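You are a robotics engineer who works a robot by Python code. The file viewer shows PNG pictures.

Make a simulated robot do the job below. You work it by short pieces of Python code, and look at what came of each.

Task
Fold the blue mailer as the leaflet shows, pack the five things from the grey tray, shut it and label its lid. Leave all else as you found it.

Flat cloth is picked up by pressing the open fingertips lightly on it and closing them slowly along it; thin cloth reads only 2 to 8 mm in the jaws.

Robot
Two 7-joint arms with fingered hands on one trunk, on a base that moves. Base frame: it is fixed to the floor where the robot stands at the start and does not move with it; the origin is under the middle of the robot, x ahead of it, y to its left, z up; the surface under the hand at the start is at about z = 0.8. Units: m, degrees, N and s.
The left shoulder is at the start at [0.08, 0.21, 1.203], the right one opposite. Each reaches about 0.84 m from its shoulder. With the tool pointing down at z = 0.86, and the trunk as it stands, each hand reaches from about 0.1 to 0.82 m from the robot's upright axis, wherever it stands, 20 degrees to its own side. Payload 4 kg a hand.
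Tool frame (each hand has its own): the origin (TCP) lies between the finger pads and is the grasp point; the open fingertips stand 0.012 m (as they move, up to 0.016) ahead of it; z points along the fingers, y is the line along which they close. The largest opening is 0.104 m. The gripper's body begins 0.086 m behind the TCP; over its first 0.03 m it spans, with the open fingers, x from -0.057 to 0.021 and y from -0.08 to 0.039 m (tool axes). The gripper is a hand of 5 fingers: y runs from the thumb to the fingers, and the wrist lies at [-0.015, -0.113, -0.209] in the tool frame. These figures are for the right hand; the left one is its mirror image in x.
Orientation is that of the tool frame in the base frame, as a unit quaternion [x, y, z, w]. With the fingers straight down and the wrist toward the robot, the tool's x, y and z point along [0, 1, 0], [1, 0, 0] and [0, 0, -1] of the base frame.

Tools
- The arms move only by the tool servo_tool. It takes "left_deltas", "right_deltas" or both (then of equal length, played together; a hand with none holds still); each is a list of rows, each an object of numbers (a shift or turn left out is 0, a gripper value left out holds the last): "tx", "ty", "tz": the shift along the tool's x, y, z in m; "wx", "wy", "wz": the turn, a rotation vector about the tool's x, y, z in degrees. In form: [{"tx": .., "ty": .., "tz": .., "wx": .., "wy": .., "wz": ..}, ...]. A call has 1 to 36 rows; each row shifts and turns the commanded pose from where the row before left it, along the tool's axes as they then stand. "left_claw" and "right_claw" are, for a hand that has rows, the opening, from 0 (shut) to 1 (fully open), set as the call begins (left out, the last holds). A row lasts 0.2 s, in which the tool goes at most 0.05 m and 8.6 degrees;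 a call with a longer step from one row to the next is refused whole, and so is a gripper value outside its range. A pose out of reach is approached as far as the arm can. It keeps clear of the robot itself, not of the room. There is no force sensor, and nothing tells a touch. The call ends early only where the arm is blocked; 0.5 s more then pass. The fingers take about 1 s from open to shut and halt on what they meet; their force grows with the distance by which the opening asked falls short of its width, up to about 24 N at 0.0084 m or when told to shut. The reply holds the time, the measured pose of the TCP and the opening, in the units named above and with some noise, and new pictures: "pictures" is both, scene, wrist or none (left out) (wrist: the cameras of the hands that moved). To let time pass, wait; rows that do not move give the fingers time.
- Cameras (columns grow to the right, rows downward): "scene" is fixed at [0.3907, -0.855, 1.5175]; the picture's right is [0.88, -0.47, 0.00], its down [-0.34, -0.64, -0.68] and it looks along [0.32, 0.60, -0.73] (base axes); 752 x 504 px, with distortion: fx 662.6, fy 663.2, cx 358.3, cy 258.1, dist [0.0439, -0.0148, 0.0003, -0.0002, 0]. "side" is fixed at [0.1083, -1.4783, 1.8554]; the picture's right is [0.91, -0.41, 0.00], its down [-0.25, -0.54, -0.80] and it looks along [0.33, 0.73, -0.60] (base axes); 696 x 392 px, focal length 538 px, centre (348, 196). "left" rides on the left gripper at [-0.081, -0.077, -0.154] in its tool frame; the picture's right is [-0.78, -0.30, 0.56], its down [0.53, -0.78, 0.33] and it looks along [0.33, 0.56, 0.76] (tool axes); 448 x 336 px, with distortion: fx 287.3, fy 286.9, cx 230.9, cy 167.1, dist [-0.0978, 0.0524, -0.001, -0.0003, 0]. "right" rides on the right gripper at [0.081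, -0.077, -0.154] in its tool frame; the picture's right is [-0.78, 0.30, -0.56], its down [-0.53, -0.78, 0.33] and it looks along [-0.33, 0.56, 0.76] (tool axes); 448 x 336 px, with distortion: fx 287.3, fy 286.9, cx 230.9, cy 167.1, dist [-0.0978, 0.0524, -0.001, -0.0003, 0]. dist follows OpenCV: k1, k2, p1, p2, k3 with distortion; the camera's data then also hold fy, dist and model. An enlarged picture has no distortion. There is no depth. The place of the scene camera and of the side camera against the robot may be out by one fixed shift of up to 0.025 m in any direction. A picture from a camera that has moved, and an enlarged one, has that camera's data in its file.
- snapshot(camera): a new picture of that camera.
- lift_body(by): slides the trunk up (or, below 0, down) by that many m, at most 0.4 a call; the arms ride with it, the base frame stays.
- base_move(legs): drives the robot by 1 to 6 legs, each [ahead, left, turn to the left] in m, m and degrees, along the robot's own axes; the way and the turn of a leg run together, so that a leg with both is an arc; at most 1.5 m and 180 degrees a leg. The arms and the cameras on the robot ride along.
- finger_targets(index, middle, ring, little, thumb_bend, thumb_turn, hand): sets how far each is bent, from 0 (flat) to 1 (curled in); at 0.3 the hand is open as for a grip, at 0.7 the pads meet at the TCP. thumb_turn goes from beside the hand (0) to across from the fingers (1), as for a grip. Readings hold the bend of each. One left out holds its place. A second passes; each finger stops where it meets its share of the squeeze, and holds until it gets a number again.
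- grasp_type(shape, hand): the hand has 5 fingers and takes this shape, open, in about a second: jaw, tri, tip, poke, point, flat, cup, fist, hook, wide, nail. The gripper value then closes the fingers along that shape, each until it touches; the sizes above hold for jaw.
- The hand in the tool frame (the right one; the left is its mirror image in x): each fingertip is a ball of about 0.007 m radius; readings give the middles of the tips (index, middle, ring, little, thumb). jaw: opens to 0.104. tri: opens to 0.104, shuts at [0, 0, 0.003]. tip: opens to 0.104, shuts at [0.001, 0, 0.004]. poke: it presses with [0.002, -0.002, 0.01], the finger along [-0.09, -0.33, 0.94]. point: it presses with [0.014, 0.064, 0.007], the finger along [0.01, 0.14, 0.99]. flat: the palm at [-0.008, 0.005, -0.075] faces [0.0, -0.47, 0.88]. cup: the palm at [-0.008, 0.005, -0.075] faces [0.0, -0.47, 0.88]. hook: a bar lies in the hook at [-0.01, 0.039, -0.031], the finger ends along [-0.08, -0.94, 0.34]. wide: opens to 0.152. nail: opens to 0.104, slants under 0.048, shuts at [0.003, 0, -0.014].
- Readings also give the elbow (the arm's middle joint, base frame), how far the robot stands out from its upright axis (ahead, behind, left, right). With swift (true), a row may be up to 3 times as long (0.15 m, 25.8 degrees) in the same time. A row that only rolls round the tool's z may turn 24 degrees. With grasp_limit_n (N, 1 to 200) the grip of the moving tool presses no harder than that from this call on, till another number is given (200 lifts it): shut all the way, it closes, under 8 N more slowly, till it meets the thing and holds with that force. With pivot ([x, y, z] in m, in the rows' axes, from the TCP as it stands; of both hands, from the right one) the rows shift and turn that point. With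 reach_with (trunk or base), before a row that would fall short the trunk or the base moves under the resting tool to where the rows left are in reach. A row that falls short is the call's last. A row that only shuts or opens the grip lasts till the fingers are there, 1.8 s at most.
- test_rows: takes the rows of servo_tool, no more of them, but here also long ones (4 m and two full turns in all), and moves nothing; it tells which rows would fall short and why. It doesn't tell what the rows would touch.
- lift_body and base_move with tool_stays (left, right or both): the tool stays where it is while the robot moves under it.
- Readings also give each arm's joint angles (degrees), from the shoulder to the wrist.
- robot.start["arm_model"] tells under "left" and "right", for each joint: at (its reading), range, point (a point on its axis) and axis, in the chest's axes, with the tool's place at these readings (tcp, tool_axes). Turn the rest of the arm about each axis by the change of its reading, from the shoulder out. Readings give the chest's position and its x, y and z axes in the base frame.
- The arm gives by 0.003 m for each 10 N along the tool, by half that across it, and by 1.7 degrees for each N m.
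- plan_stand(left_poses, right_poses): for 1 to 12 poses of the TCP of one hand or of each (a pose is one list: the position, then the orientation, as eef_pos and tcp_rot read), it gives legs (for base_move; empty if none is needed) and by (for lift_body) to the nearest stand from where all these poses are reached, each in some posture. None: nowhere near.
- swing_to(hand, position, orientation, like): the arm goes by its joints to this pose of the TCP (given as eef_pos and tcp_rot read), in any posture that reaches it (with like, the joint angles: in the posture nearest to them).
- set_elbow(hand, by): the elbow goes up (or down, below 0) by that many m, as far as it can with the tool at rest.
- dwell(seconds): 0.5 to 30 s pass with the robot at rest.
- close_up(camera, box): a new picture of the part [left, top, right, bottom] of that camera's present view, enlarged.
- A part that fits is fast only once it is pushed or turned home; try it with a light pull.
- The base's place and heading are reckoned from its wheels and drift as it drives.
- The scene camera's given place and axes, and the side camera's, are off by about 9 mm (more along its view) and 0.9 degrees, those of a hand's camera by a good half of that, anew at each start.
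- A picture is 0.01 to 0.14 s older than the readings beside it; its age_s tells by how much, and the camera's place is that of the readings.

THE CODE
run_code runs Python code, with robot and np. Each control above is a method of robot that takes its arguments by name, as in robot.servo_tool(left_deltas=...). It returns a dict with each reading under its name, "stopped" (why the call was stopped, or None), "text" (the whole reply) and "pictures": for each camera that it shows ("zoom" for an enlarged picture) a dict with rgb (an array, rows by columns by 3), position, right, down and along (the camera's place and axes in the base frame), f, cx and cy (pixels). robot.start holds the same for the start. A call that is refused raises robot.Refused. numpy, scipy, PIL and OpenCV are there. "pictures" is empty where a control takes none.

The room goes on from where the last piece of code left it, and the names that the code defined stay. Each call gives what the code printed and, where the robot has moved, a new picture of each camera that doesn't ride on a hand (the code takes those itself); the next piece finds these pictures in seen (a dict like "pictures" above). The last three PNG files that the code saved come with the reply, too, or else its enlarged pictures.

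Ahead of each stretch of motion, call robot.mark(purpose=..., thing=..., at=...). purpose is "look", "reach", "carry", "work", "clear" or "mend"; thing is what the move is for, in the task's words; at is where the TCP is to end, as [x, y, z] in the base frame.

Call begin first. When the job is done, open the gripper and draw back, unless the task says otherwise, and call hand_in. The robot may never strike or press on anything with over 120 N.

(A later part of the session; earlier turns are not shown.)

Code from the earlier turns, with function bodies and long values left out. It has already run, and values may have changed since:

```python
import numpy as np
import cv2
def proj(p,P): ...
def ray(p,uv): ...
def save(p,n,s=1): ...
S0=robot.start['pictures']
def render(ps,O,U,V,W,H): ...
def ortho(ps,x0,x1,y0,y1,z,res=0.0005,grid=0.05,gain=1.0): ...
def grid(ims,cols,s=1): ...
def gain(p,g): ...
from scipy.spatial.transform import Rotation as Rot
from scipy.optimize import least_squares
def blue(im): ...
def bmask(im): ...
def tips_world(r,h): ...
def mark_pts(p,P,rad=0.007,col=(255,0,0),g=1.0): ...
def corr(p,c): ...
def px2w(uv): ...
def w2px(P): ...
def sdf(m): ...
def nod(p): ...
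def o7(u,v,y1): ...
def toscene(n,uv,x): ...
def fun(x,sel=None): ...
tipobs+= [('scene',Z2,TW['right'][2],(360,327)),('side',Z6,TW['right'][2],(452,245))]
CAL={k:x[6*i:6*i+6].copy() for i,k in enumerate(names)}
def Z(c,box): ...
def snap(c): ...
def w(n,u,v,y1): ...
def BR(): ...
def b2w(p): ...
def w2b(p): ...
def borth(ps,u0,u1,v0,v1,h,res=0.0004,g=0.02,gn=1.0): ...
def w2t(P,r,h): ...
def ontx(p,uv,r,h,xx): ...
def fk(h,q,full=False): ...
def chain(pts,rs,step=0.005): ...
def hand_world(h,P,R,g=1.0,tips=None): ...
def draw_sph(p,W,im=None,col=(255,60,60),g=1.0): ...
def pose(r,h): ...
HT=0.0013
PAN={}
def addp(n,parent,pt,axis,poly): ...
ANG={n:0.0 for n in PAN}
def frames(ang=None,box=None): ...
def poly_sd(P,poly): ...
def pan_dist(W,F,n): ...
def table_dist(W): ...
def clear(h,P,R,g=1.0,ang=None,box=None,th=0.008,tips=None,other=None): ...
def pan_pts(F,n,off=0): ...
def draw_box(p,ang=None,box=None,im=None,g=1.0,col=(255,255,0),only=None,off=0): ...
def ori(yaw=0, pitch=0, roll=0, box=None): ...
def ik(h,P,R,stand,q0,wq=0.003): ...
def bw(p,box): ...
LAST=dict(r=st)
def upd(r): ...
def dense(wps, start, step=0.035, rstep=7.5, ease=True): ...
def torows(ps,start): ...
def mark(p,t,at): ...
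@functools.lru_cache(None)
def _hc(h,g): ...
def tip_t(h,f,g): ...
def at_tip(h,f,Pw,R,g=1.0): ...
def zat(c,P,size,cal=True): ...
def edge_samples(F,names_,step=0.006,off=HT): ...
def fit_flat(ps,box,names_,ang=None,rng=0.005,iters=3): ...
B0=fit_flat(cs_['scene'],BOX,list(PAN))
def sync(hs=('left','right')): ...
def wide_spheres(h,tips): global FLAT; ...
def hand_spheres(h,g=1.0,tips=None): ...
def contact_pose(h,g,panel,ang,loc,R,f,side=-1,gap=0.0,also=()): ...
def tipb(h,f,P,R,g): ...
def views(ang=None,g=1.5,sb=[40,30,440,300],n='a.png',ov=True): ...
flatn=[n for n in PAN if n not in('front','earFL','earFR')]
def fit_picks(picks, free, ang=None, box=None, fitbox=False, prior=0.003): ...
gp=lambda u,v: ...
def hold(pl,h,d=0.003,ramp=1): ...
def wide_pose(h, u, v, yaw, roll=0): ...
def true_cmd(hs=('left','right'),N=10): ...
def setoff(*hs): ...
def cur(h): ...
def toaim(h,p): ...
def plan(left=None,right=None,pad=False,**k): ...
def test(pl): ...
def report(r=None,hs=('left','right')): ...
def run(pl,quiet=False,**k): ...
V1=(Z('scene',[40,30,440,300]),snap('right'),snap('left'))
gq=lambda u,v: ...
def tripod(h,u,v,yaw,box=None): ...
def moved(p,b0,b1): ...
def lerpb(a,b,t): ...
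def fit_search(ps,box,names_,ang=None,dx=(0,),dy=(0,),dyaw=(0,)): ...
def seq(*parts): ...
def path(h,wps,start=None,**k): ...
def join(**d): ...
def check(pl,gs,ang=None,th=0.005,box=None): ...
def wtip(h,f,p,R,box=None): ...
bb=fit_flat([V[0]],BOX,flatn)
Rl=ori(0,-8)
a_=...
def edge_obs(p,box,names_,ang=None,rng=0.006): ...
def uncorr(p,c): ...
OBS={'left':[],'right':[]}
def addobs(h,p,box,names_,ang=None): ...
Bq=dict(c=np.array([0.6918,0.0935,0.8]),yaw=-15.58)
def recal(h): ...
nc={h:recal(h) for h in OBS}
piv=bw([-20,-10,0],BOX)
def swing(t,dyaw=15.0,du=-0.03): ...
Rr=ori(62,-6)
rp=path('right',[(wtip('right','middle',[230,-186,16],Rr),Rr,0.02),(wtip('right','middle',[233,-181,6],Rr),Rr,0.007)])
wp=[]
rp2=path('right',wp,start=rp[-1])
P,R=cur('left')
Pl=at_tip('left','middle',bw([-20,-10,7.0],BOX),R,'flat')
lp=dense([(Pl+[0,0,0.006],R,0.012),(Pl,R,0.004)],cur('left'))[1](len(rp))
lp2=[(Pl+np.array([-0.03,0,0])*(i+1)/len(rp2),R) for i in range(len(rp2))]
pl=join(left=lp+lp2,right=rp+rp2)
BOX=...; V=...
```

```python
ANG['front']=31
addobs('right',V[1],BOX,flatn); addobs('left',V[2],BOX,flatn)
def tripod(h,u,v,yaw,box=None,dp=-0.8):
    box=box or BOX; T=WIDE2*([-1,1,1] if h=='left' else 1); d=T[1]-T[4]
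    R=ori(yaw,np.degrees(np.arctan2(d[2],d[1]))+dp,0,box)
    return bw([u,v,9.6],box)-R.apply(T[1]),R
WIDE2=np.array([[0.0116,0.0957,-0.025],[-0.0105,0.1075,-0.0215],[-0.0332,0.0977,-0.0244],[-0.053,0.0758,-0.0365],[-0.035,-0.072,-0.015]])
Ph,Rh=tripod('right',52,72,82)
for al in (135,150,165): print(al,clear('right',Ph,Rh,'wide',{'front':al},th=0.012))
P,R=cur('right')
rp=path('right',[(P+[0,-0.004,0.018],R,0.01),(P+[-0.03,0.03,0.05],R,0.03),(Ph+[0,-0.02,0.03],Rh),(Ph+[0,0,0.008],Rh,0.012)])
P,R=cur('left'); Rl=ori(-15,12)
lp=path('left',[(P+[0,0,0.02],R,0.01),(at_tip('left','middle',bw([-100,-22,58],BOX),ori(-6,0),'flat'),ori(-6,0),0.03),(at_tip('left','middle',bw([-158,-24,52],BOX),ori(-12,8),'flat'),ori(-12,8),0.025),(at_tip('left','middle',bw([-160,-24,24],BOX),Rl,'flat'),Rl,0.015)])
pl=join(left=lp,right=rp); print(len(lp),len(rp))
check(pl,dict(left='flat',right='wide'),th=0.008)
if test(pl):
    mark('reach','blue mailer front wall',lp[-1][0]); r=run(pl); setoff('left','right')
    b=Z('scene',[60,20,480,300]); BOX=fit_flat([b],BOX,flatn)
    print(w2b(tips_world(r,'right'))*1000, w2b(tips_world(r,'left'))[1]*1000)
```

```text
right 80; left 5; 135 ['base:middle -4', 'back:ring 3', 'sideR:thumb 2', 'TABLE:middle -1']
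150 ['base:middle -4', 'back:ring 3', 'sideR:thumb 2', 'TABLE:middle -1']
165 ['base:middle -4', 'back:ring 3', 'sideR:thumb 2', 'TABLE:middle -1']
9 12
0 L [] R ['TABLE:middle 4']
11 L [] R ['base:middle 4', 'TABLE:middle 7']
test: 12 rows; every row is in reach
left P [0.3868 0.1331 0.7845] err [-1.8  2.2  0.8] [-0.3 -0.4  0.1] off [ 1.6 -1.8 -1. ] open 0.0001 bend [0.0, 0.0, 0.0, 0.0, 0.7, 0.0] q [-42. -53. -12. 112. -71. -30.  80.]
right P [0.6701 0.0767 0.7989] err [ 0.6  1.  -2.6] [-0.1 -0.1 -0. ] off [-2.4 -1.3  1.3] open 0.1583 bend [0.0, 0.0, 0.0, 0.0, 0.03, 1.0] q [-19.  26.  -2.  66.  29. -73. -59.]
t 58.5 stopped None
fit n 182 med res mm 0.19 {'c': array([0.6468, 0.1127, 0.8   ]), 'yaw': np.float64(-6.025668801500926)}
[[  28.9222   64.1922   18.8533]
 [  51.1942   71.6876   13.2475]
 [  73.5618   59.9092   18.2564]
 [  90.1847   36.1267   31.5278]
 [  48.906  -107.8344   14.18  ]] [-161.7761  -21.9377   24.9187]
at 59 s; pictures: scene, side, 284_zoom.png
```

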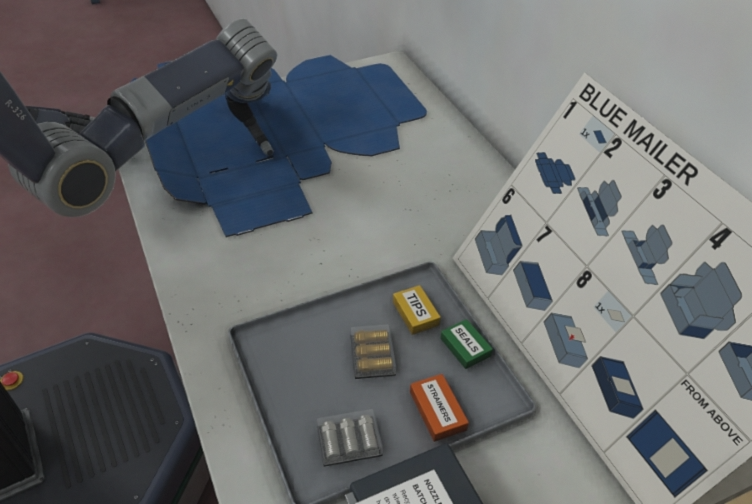

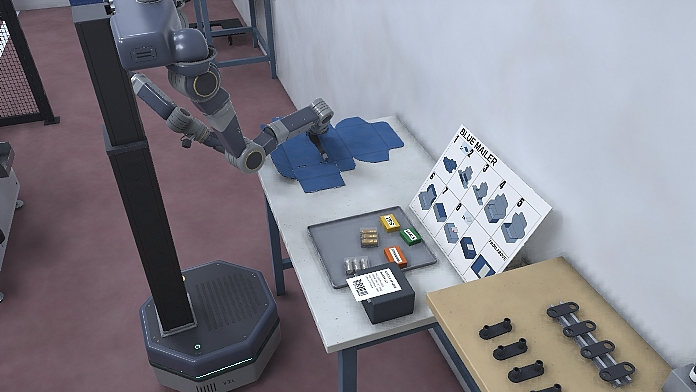

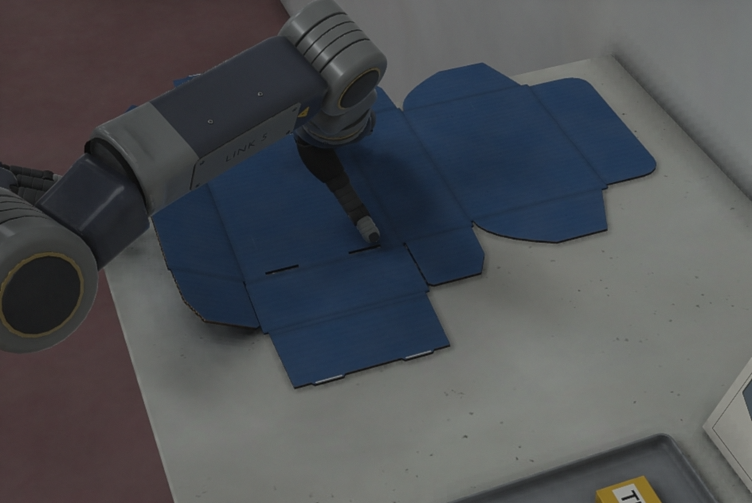

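```python
P,R=cur('right'); Pp=P-[0,0,0.018]
def fw(al,rad,pit,s=0.009,gap=-0.0005): return (*contact_pose('left','flat','front',{'front':al},(-74-rad,-24),ori(-15,pit),'middle',gap=gap),s)
lp=path('left',[fw(26,60,12,0.008),fw(45,60,11),fw(65,60,10),fw(82,60,10),fw(98,60,10)])
rp=path('right',[(Pp,R,0.005)])
pl=join(left=lp,right=rp)
check({'left':lp[:3]},dict(left='flat',right='wide'))
mark('work','blue mailer front wall',fw(148,60,3)[0])
r=run(pl); print(w2b(tips_world(r,'right'))*1000)
b=Z('scene',[60,20,480,300]); bb=fit_search([b],BOX,flatn,dx=(0,0.012)); slip=np.linalg.norm(bb['c']-BOX['c']); print('slip',slip,bb['yaw']-BOX['yaw']); BOX=bb
a1=snap('right')
if slip<0.008:
    lp=path('left',[fw(110,60,10),fw(123,60,8),fw(136,60,5),fw(148,60,3)])
    check({'left':lp[-1:]},dict(left='flat',right='wide'),{'front':148},th=0.004)
    r=run({'left':lp}); a2=snap('right'); print(w2b(tips_world(r,'left'))*1000)
    r=run({'left':path('left',[fw(120,60,5,0.015),fw(95,60,8,0.015),fw(68,60,10,0.015)])})
    V=views({'front':90},sb=[60,20,480,300])
    save(grid([draw_box(a1,{'front':98}),draw_box(a2,{'front':148})],2),'b.png',1.3)
else: V=views({'front':90},sb=[60,20,480,300])
```

```text
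0 L [] R ['base:middle 4']
left P [0.469  0.1229 0.8252] err [-2.1 -0.2  0.1] [-0.1  0.1 -0.3] off [-0.2  0.4 -0.1] open 0.0001 bend [0.0, 0.01, 0.0, 0.0, 0.7, 0.0] q [-57. -41.   6. 120. -31. -42.  49.]
right P [0.675  0.0786 0.7914] err [ 4.9  1.9 10.5] [ 0.9 -1.5  0.1] off [-1.8 -0.4 -1.4] open 0.1617 bend [0.0, 0.0, 0.0, 0.0, 0.0, 1.0] q [-19.  26.  -2.  64.  30. -70. -62.]
t 61.6 stopped None
[[  32.8397   66.2338   13.1035]
 [  57.5274   73.8824    8.8178]
 [  77.4925   62.0673   13.5154]
 [  93.8551   38.094    26.767 ]
 [  52.205  -108.8275    8.2861]]
fit n 180 med res mm 0.38 {'c': array([0.6483, 0.1137, 0.8   ]), 'yaw': np.float64(-6.610967373869528)}

slip 0.0018429365895884166 -0.5852985723686022
0 L ['front:middle -0'] R ['base:index -8', 'back:ring -5', 'sideR:thumb -3', 'TABLE:middle -11', 'HAND:palm-middle_nail 27']
left P [0.5165 0.1219 0.8193] err [-1.   0.2  3.9] [-0.1 -1.2 -0.3] off [-0.2  0.4 -0.1] open 0.0001 bend [0.0, 0.0, 0.0, 0.0, 0.7, 0.0] q [-68. -31.  24. 116.  -9. -51.  33.]
right P [0.6748 0.0772 0.7867] err [4.7 0.5 5.8] [ 0.3 -1.  -0.4] off [-1.8 -0.4 -1.4] open 0.1617 bend [0.0, 0.0, 0.0, 0.0, 0.03, 1.0] q [-19.  26.  -2.  63.  30. -70. -61.]
t 63.5 stopped None
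[[-44.4156 -43.2597  50.0752]
 [-26.8128 -25.9913  49.1122]
 [-30.9946  -0.3826  50.2959]
 [-46.819   27.0954  62.4543]
 [-90.9749 -60.1883  69.6166]]
left P [0.4425 0.1291 0.8172] err [ 0.9 -0.4  1.6] [-0.3 -1.4  0.1] off [-0.2  0.4 -0.1] open 0.0001 bend [0.0, 0.0, 0.0, 0.0, 0.7, 0.0] q [-54. -46.  -1. 119. -42. -38.  58.]
right P [0.676  0.0773 0.7896] err [5.9 0.6 8.7] [ 0.4 -1.3 -0.3] off [-1.8 -0.4 -1.4] open 0.1633 bend [0.0, 0.0, 0.0, 0.0, 0.06, 1.0] q [-19.  26.  -2.  64.  30. -70. -61.]
t 65.2 stopped None
at 65 s; pictures: scene, side, a.png, b.png
```

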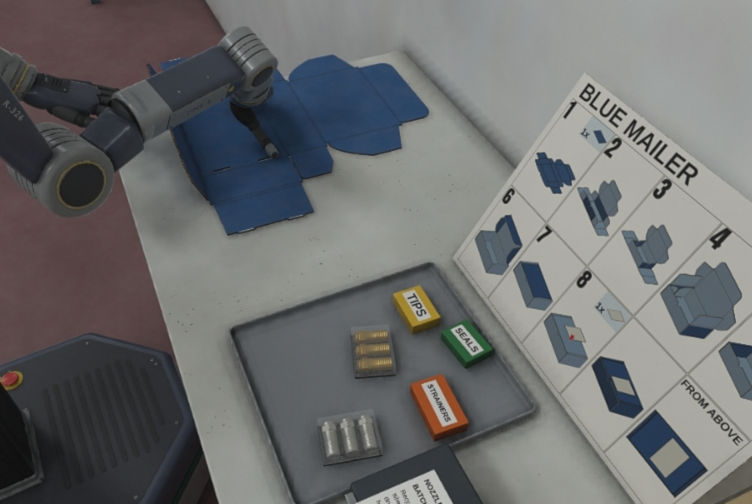

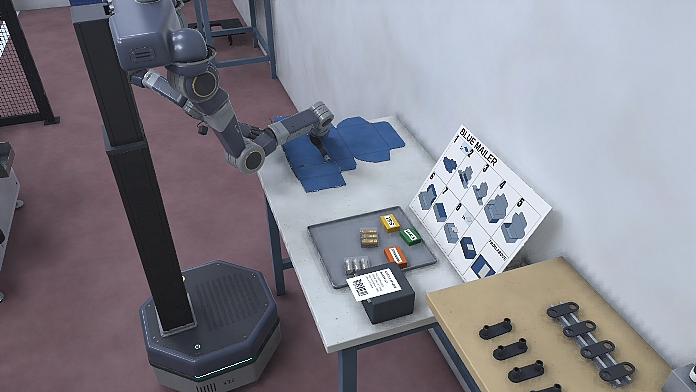

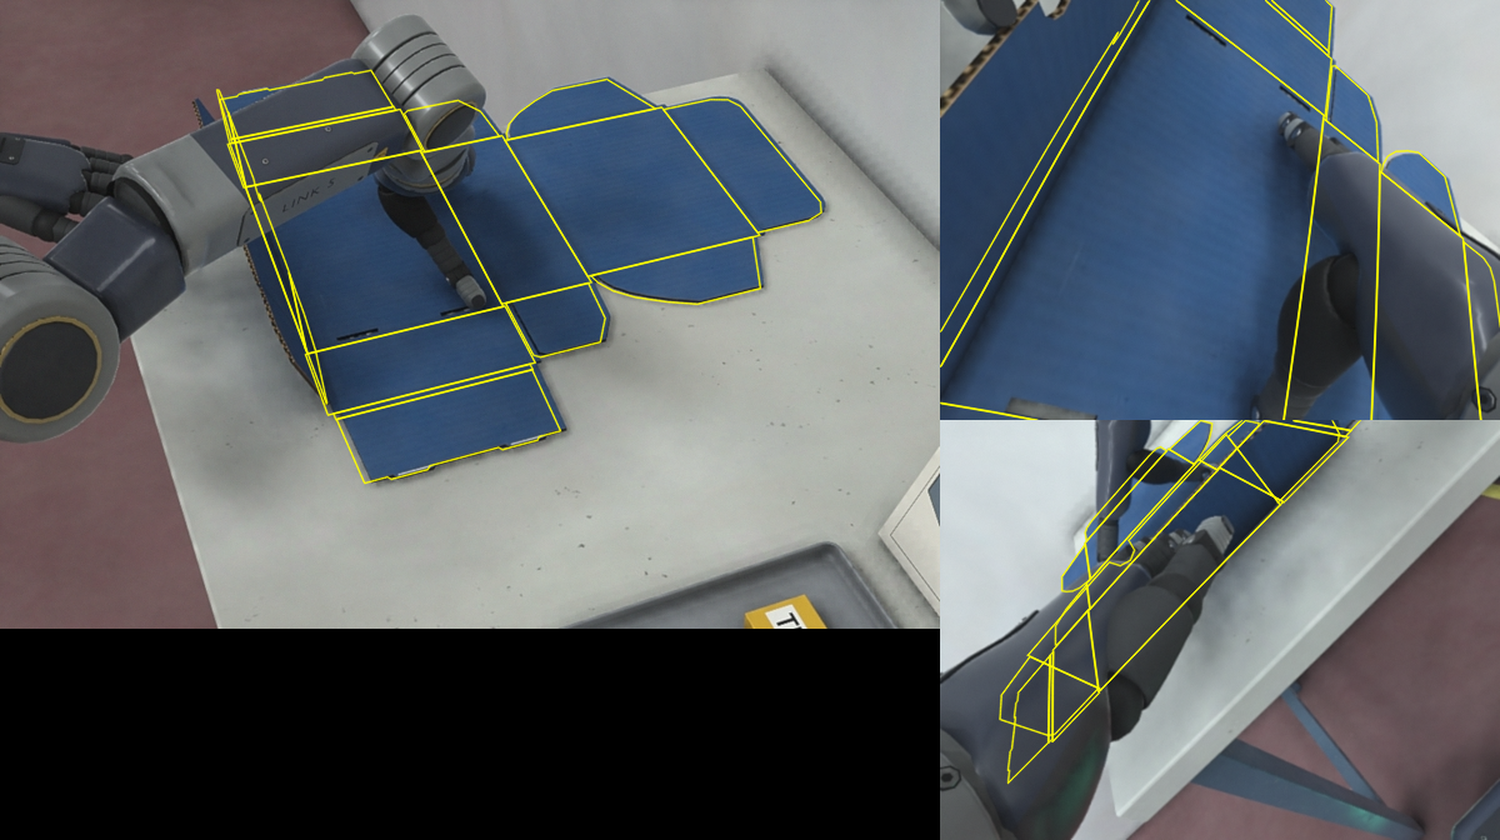

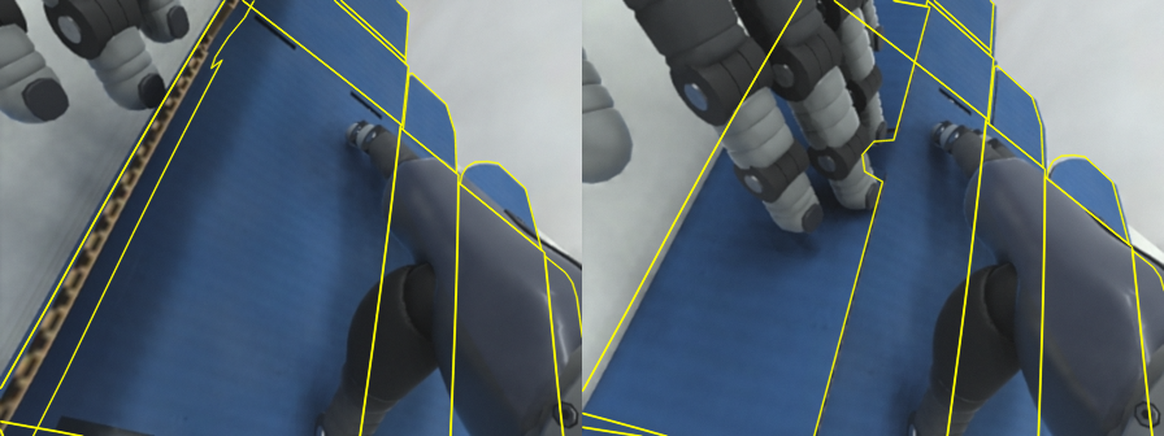

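```python
BOX=fit_flat([V[0]],BOX,flatn)
a_,_=fit_picks([(V[1],gp(975,65),'front',(-145,-11),(-145,-100)),(V[0],(194/1.25,101/1.25),'earFL',(-127,182),None),(V[0],(262/1.25,296/1.25),'front',(-145,-11),(-145,-100))],['front'],{'front':70})
print(clear('left',*pose(r,'left'),'wide',a_,th=0.02))
a=Z('right',[0,0,120,90]); T=tips_world(r,'left'); b=zat('left',T[1],0.1); c=zat('side',T[1],0.2)
save(grid([a,b,c],3),'a.png')
```

```text
fit n 188 med res mm 0.22 {'c': array([0.6517, 0.1137, 0.8   ]), 'yaw': np.float64(-6.3831079877554044)}
{'front': 67.5} res [-1.   2.2  0.7  1.8 -1.3] 
['front:middle -2']
at 65 s; pictures: none, as the robot has not moved
```

```python
fit_picks([(a2,((845-582)/1.3,320/1.3),'front',(-145,-11),(-145,-100))],['front'],{'front':145})
Rl=ori(-22,6)
lp=path('left',[(at_tip('left','middle',bw([-128,-18,36],BOX),ori(-17,10),'flat'),ori(-17,10),0.012),(at_tip('left','middle',bw([-150,-5,30],BOX),Rl,'flat'),Rl,0.015)])
mark('clear','blue mailer front wall',lp[-1][0]); r=run({'left':lp})
V=views({'front':60},sb=[60,20,480,300],n='v1.png')
```

```text
{'front': 135.4} res [0.] 
left P [0.4036 0.1632 0.8013] err [-2.9 -1.9  1. ] [ 0.1 -0.4  0.1] off [-0.2  0.4 -0.1] open 0.0001 bend [0.0, 0.03, 0.0, 0.0, 0.7, 0.0] q [-59. -56.   3. 120. -37. -30.  57.]
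right P [0.6764 0.0772 0.7898] err [6.3 0.5 8.9] [ 0.4 -1.3 -0.3] off [-1.8 -0.4 -1.4] open 0.1632 bend [0.0, 0.0, 0.0, 0.0, 0.07, 1.0] q [-19.  26.  -2.  64.  30. -70. -61.]
t 66.7 stopped None
at 67 s; pictures: scene, side, v1.png
```

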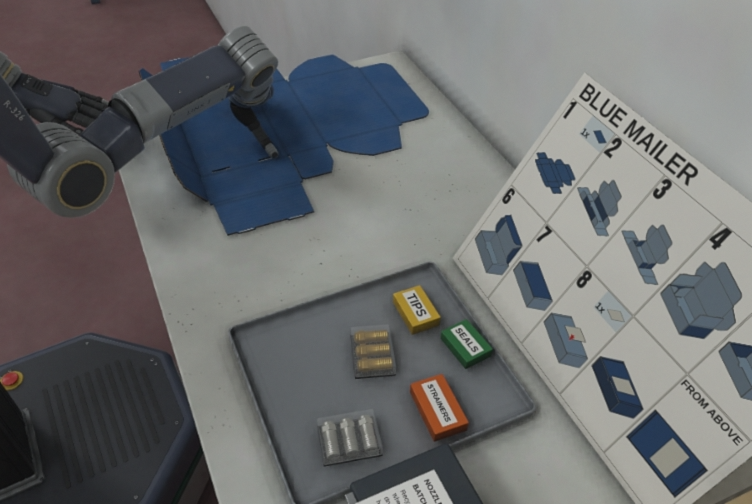

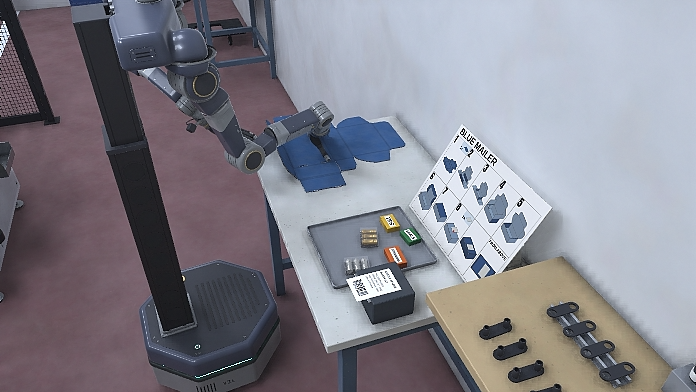

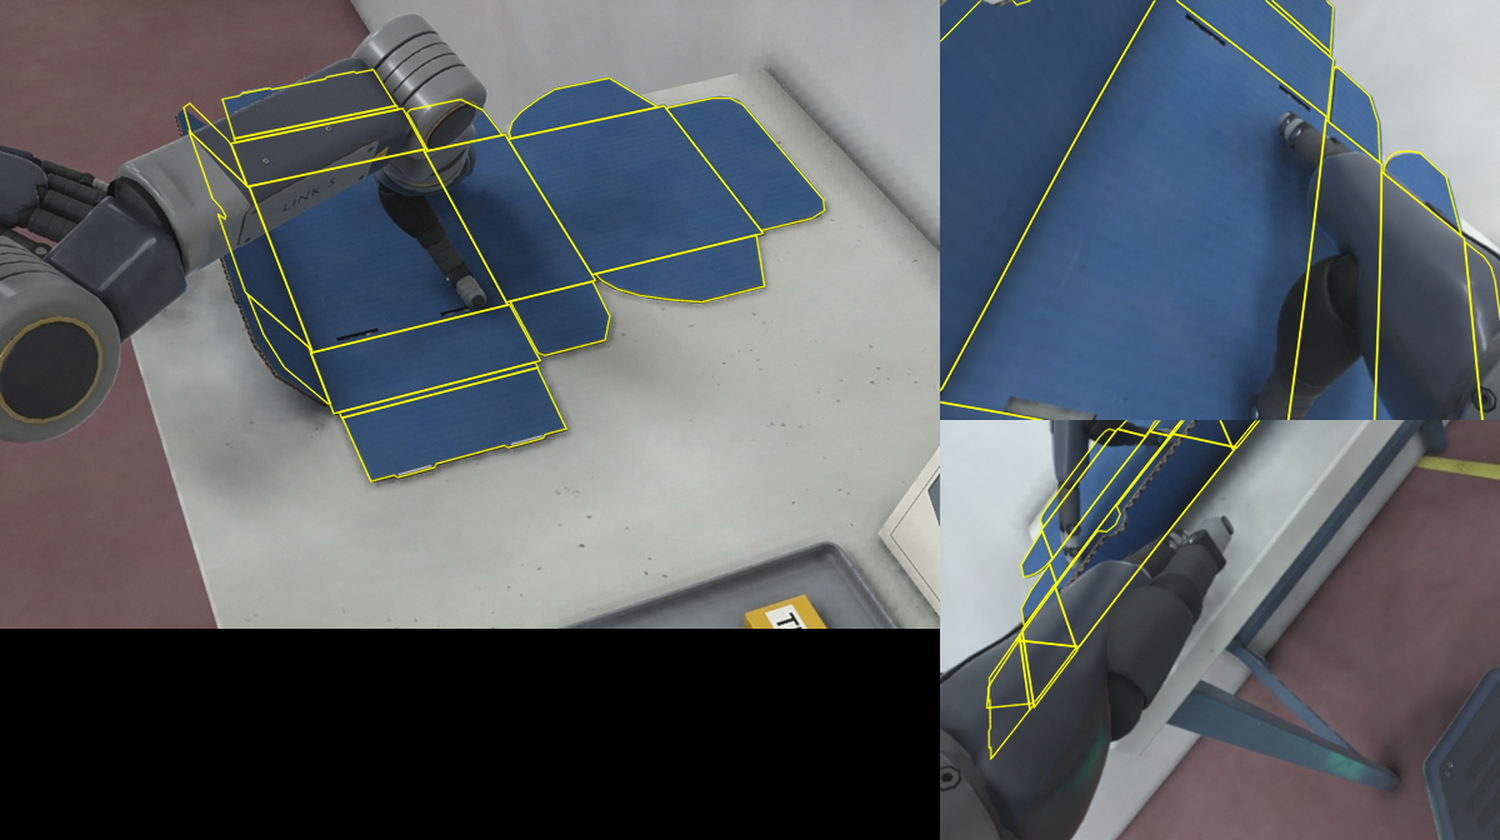

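```python
a_,_=fit_picks([(V[2],gp(1160,460-420),'front',(-145,-11),(-145,-100)),(V[0],(178/1.25,114/1.25),'earFL',(-127,182),None),(V[0],(277/1.25,377/1.25),'earFR',(-127,-182),None)],['front'],{'front':52})
ANG['front']=a_['front']
save(grid([gain(a2,1.5),draw_box(a2,{'front':135},g=1.5,only=['front'])],2),'v2.png',1.6)
```

```text
{'front': 51.2} res [-4.5  4.3  0.8  2.6 -0.7  1.3  1.5]
at 67 s; pictures: v2.png
```

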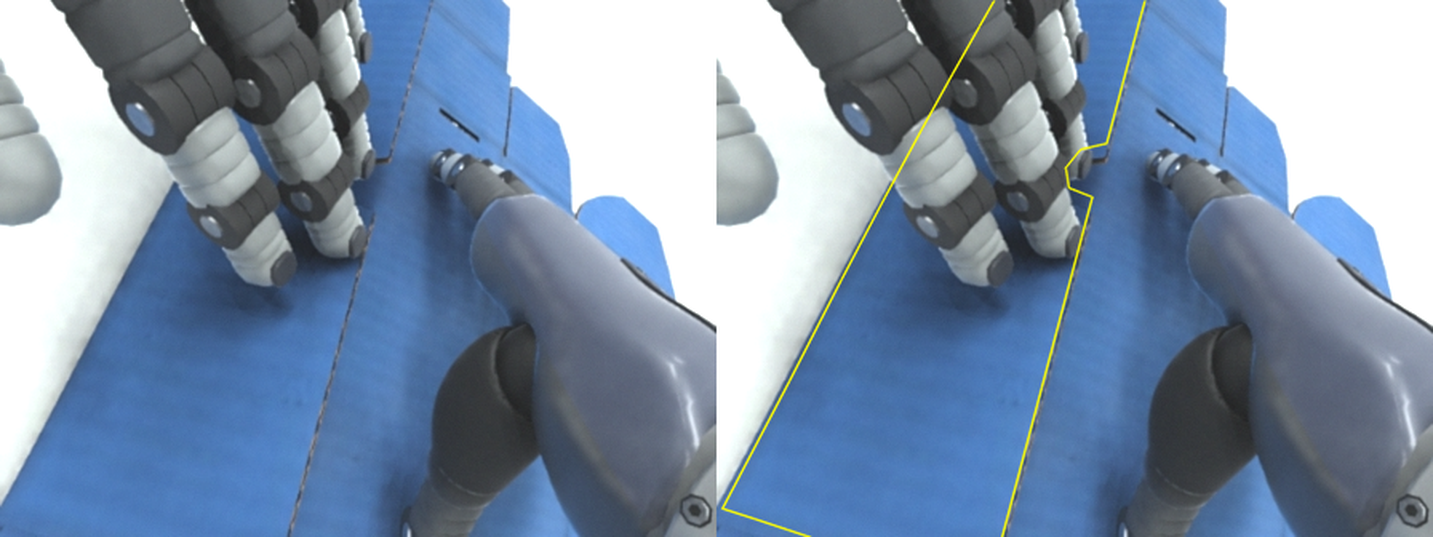

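```python
def holder_world(h): return hand_world(h,*pose(LAST['r'],h),'wide')
def fw(al,rad,pit,s=0.011,gap=-0.0005,v=-24,yaw=-15): return (*contact_pose('left','flat','front',{'front':al},(-74-rad,v),ori(yaw,pit),'middle',gap=gap),s)
wp=[fw(46,59,10,0.012),fw(70,59,10),fw(95,59,10),fw(120,58,8,gap=-0.002),fw(140,57,4,gap=-0.004),fw(160,56,0,gap=-0.005),fw(176,55,-3,0.008,gap=-0.008)]
for w,al in zip(wp,(46,70,95,120,140,160,176)): print(al,tipb('left','middle',w[0],w[1],'flat'),clear('left',w[0],w[1],'flat',{'front':al},other=holder_world('right')))
```

```text
46 [-123.  -24.   36.] ['front:ring_nail -0']
70 [-105.  -24.   53.] ['front:middle_nail -0']
95 [-79. -24.  61.] ['front:middle_nail -0']
120 [-51. -24.  55.] ['front:middle_nail -2']
140 [-33. -24.  41.] ['front:middle -4']
160 [-23. -24.  24.] ['front:middle -5']
176 [-19. -24.   5.] ['base:middle -4', 'front:middle -8', 'TABLE:middle -2']
at 67 s; pictures: none, as the robot has not moved
```

```python
setoff('left')
mark('work','blue mailer front wall',wp[-1][0])
r=run({'left':path('left',wp)}); print(w2b(tips_world(r,'left'))*1000)
a2=snap('right'); b=Z('scene',[60,20,480,300]); BOX=fit_flat([b],BOX,flatn)
save(draw_box(a2,{'front':172},g=1.4,only=['front','base']),'v3.png',1.6)
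r=upd(robot.dwell(seconds=3))
r=run({'left':path('left',[fw(160,56,0,0.012),fw(135,57,4,0.016),fw(105,59,8,0.016),fw(80,59,10,0.016),(*fw(50,62,8,v=-10,yaw=-20)[:2],0.016)])})
V=views({'front':68},sb=[60,20,480,300],n='v4.png')
```

```text
left P [0.529  0.1202 0.8041] err [ 1.9 -0.7 11.9] [-2.  -4.5 -0.5] off [-3.1 -1.5  0.9] open 0.0001 bend [0.0, 0.0, 0.0, 0.0, 0.7, 0.0] q [-73. -27.  30. 111.  -4. -52.  29.]
right P [0.6752 0.0774 0.7902] err [5.1 0.7 9.3] [ 0.5 -1.2 -0.5] off [-1.8 -0.4 -1.4] open 0.159 bend [0.0, 0.0, 0.0, 0.0, 0.07, 1.0] q [-19.  26.  -1.  63.  30. -70. -61.]
t 70.4 stopped None
[[-34.0978 -43.5952  31.3705]
 [-10.1736 -25.707   38.0087]
 [-19.7126  -2.2259  33.512 ]
 [-35.827   26.7624  43.8472]
 [-79.8874 -60.4101  52.7432]]
Traceback (most recent call last):
  File "code53", line 5, in <module>
    a2=snap('right'); b=Z('scene',[60,20,480,300]); BOX=fit_flat([b],BOX,flatn)
                                                        ~~~~~~~~^^^^^^^^^^^^^^^
  File "code21", line 37, in fit_flat
    o=least_squares(lambda x:A@x-B,np.zeros(3),loss='soft_l1',f_scale=0.0005)
  File "code21", line 37, in <lambda>
    o=least_squares(lambda x:A@x-B,np.zeros(3),loss='soft_l1',f_scale=0.0005)
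                             ~^~
ValueError: matmul: Input operand 1 has a mismatch in its core dimension 0, with gufunc signature (n?,k),(k,m?)->(n?,m?) (size 3 is different from 0)
at 70 s; pictures: scene, side, 308_zoom.png
```

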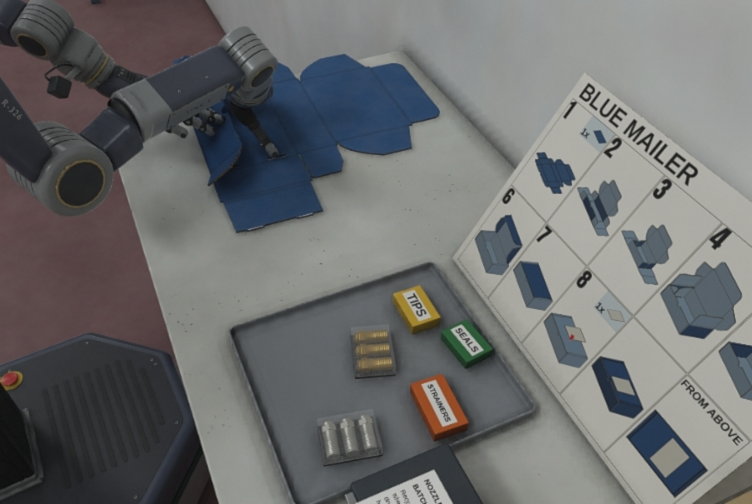

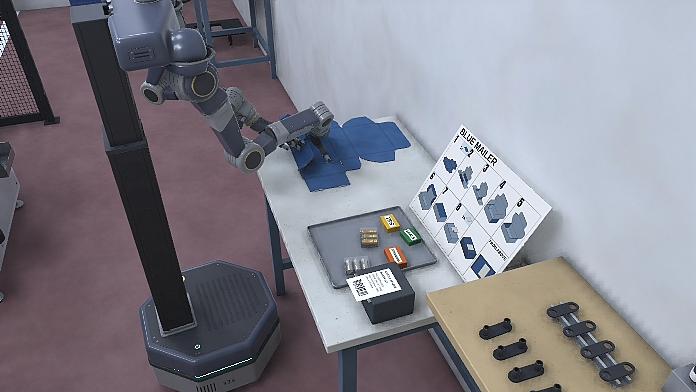

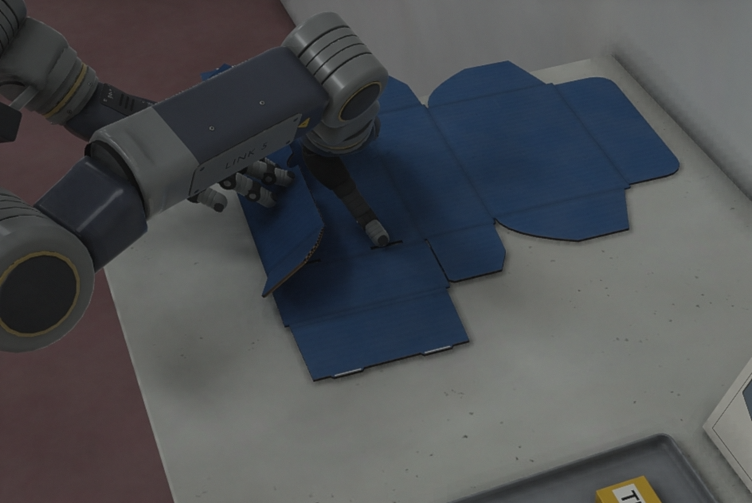

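```python
BOX=fit_search([b],dict(c=BOX['c']+[0.018,0,0],yaw=BOX['yaw']),flatn,dx=(-0.005,0.005),dyaw=(0,1.5))
z1=zat('scene',bw([-60,-140,25],BOX),0.2); z2=zat('side',bw([-60,140,25],BOX),0.25); z3=snap('left')
save(grid([gain(z1,1.9),z2,gain(a2,1.3),z3],2),'v3.png')
mark('clear','blue mailer front wall',cur('left')[0]+[-0.1,0,0.03])
P,R=cur('left')
wp=[(P+[0,0,0.022],R,0.012),fw(125,55,4,0.012,gap=0.001),fw(100,57,8,0.016),fw(75,58,10,0.016),(*fw(42,62,8,v=-10,yaw=-20)[:2],0.016)]
r=run({'left':path('left',wp)})
V=views({'front':55},sb=[60,20,480,300],n='v4.png')
```

```text
fit n 184 med res mm 0.3 {'c': array([0.6706, 0.1104, 0.8   ]), 'yaw': np.float64(-7.596820038056304)}

left P [0.4487 0.156  0.7985] err [ 2.4  0.6 -0.9] [ 0.1  0.3 -0.5] off [-3.1 -1.5  0.9] open 0.0001 bend [0.0, 0.0, 0.0, 0.0, 0.7, 0.0] q [-64. -49.  12. 117. -25. -31.  48.]
right P [0.6756 0.0783 0.7901] err [5.5 1.6 9.2] [ 0.3 -1.5  1. ] off [-1.8 -0.4 -1.4] open 0.1613 bend [0.0, 0.0, 0.0, 0.0, 0.07, 1.0] q [-19.  26.  -2.  63.  30. -70. -62.]
t 72.8 stopped None
at 73 s; pictures: scene, side, v3.png, v4.png
```

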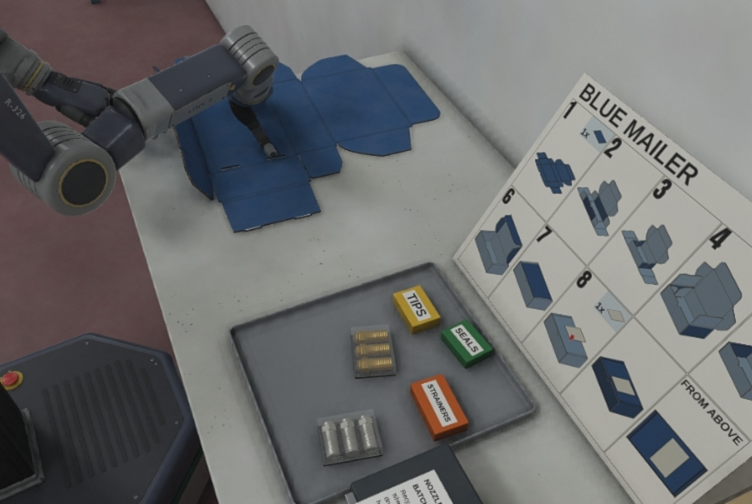

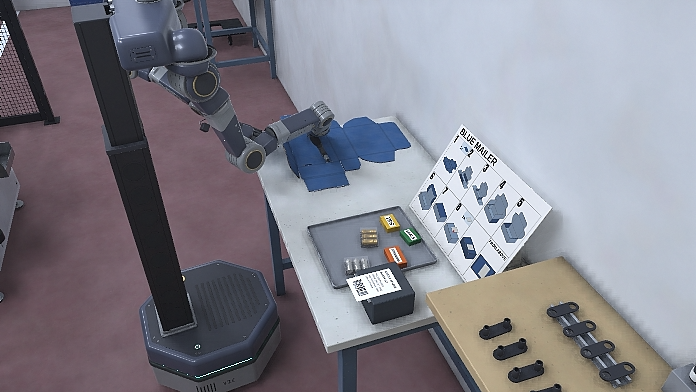

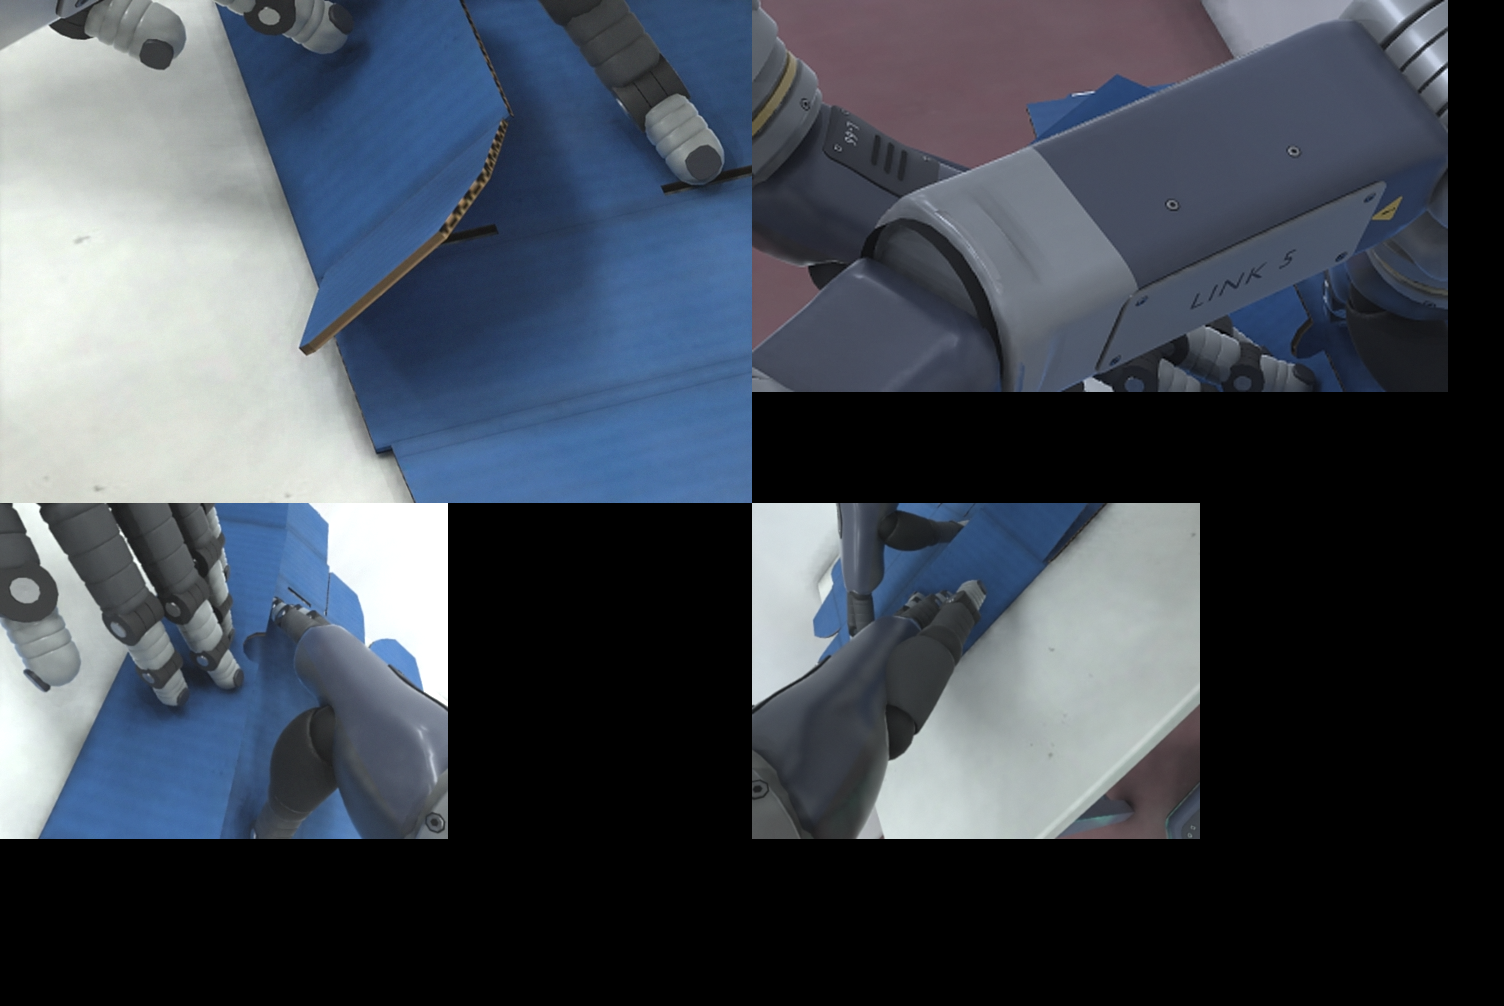

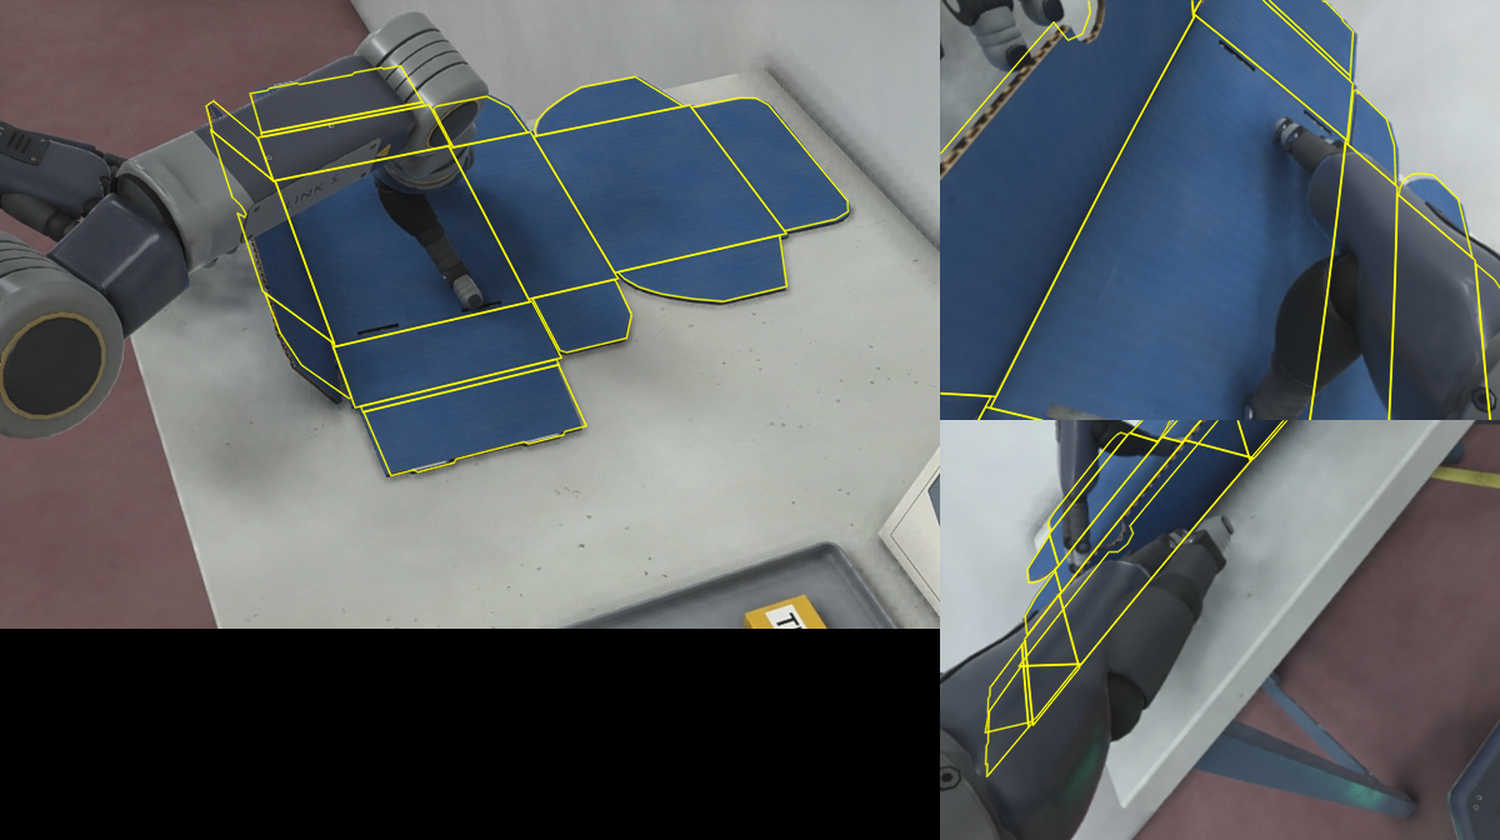

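```python
fit_picks([(z1,(508,116),'front',(-145,-112),None),(z1,(478,40),'front',(-145,-11),(-145,-100)),(z1,(305,351),'earFR',(-79,-181),None),(z1,(443,236),'earFR',(-127,-182),None)],['front','earFR'],{'front':135,'earFR':-30})
BOX=fit_flat([V[0]],BOX,flatn)
z1=zat('scene',bw([-90,-140,25],BOX),0.2); z2=zat('side',bw([-90,140,25],BOX),0.25); z3=zat('side',bw([-90,-140,25],BOX),0.25)
a_,_=fit_picks([(V[1],gp(1000,105),'front',(-145,-11),(-145,-100)),(V[1],gp(1060,35),'front',(-145,-11),None)],['front'],{'front':58})
save(grid([draw_box(z1,a_,g=1.9),draw_box(z3,a_),draw_box(z2,a_),V[2]],2),'v3.png')
```

```text
{'front': 145.9, 'earFR': -24.7} res [ 0.7  0.4  0.8  0.1  0.5 -0.   0.1  0.3  0.2  0.3] 
fit n 186 med res mm 0.27 {'c': array([0.6708, 0.1108, 0.8   ]), 'yaw': np.float64(-8.390228623982503)}
{'front': 57.5} res [-1.6 -0.3  3.6  3.2]
at 73 s; pictures: v3.png
```

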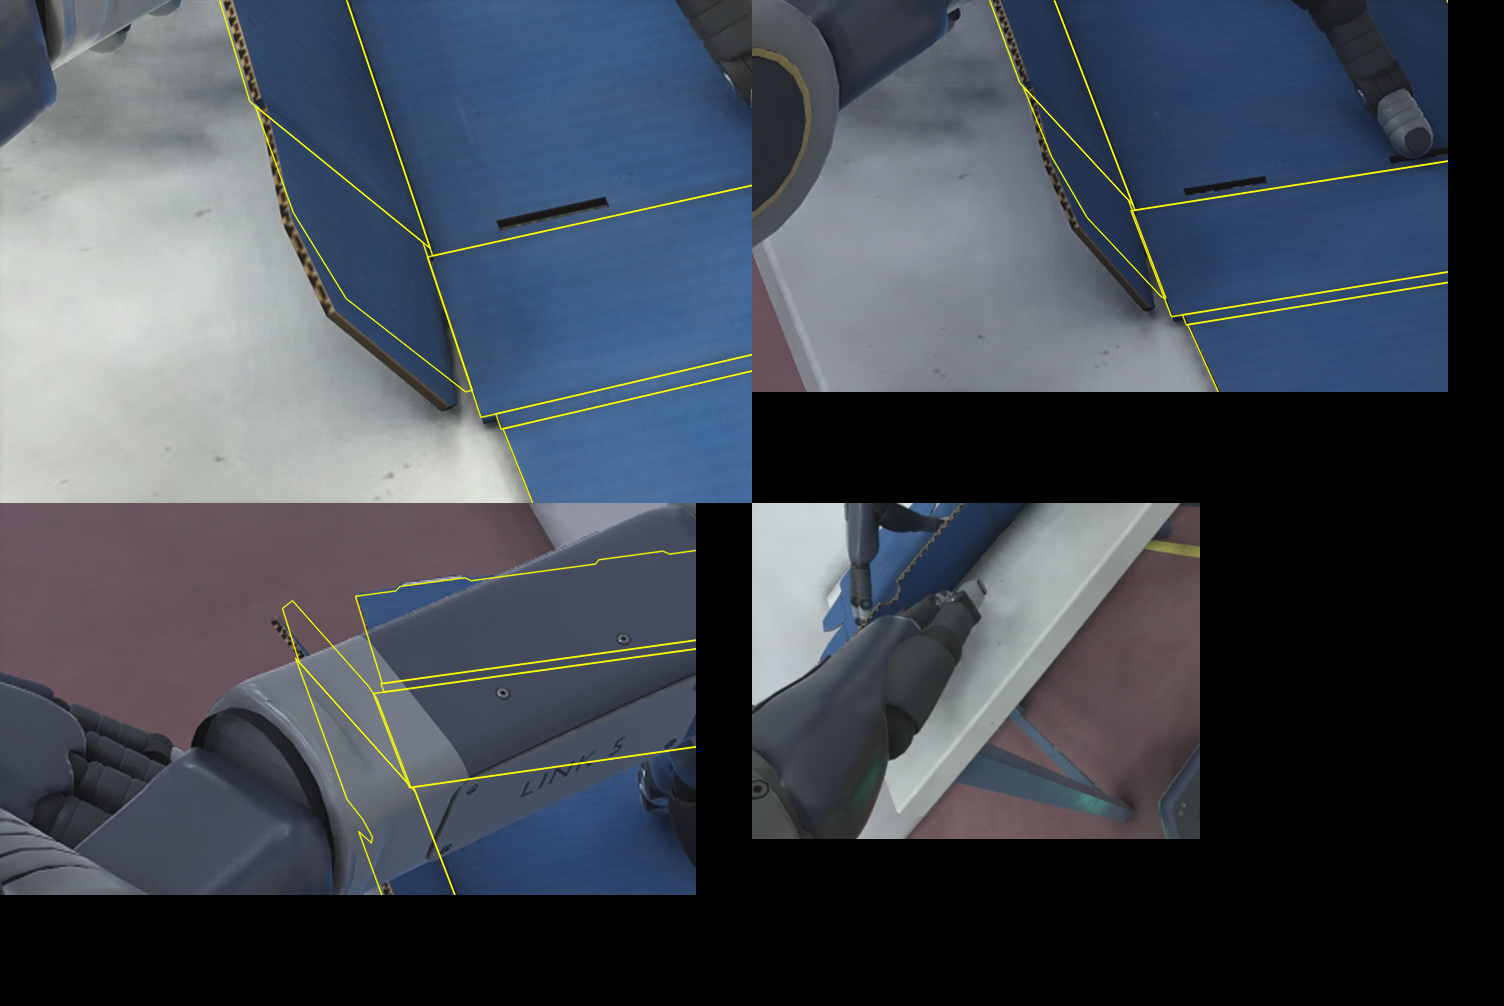

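```python
ANG.update(front=57.5,earFR=-5,earFL=-12)
setoff('left')
def tipsb(h): return np.round(w2b(tips_world(LAST['r'],h))*1000)
Ph,Rh=tripod('right',-32,-20,86)
print(clear('right',Ph,Rh,'wide',th=0.012))
for al in (100,110,120): print(al,clear('right',Ph,Rh,'wide',{'back':al},th=0.012))
OR=hand_world('right',Ph,Rh,'wide')
def lidpose(al,rad,v,yaw,pit,roll=0,lid=0,dust=0,f='index',gap=0):
    a={'back':al,'lid':lid,'dustL':dust}
    return contact_pose('left','flat','lid',a,(74+rad,v),ori(yaw,pit,roll),f,also=('dustL','back'),gap=gap),a
for args in [(0,136,144,-42,5),(8,134,144,-44,5),(16,128,135,-50,5),(28,112,112,-62,3),(42,95,95,-72,0),(60,90,90,-76,0),(80,88,90,-78,0),(105,88,90,-80,0)]:
    (P,R),a=lidpose(*args); 
    q,e,pts=ik('left',P,R,[0.19,0.04,0,1.263],np.array([20,30,0,60,30,-90,-90.]))
    print(args,tipb('left','index',P,R,'flat'),tipb('left','thumb',P,R,'flat'),clear('left',P,R,'flat',a,other=OR),np.round(q),round(e,1))
```

```text
['base:middle -1', 'sideR:thumb 10', 'stripR:thumb 6', 'innerR:thumb 2', 'TABLE:middle 1']
100 ['base:middle -1', 'sideR:thumb 10', 'stripR:thumb 6', 'innerR:thumb 2', 'TABLE:middle 1']
110 ['base:middle -1', 'sideR:thumb 10', 'stripR:thumb 6', 'innerR:thumb 2', 'TABLE:middle 1']
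120 ['base:middle -1', 'dustR:wrist -6', 'sideR:thumb 10', 'stripR:thumb 6', 'innerR:thumb 2', 'TABLE:middle 1']
(0, 136, 144, -42, 5) [210. 144. -30.] [162. 148.  -7.] ['earBL:thumb -9', 'dustL:middle 0', 'TABLE:index_nail 2'] [ 17.  57.   9.   2.  42. -50. -98.] 15.8
(8, 134, 144, -44, 5) [211. 144. -12.] [164. 150.  12.] ['earBL:thumb -2', 'dustL:middle 0', 'TABLE:index_nail 1'] [ 17.  59.   8.   2.  42. -53. -97.] 14.2
(16, 128, 135, -50, 5) [208. 135.  -2.] [162. 146.  21.] ['earBL:thumb -1', 'dustL:middle 0', 'TABLE:index -5'] [  17.   61.    6.    2.   42.  -56. -100.] 20.9
(28, 112, 112, -62, 3) [201. 112.   0.] [158. 131.  25.] ['earBL:thumb -2', 'dustL:middle -0', 'TABLE:middle -7'] [  14.   62.    1.    2.   43.  -60. -105.] 36.3
(42, 95, 95, -72, 0) [193.  95.  10.] [155. 120.  37.] ['earBL:thumb 7', 'dustL:palm -0', 'TABLE:middle 2'] [  12.   65.   -2.    2.   42.  -64. -108.] 44.0
(60, 90, 90, -76, 0) [184.  90.  42.] [147. 118.  68.] ['dustL:thumb -0'] [  12.   68.   -5.    2.   43.  -70. -108.] 37.6
(80, 88, 90, -78, 0) [152.  90.  77.] [116. 119. 103.] ['dustL:thumb -0'] [  13.   71.   -1.    2.   38.  -78. -108.] 16.0
(105, 88, 90, -80, 0) [96. 90. 98.] [ 61. 120. 124.] ['dustL:thumb 0'] [  15.   59.    1.   27.   35.  -95. -103.] 0.0
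at 73 s; pictures: none, as the robot has not moved
```

```python
import inspect, time
print({k:(v if k!='poly' else None) for k,v in PAN['sideL'].items()} if isinstance(PAN['sideL'],dict) else PAN['sideL'])
save(snap('scene'),'s0.png',1.5); save(snap('side'),'s1.png',1.5)
```

```text
{'parent': 'base', 'pt': array([0.    , 0.1155, 0.    ]), 'axis': array([1., 0., 0.]), 'poly': None}
at 73 s; pictures: s0.png, s1.png
```

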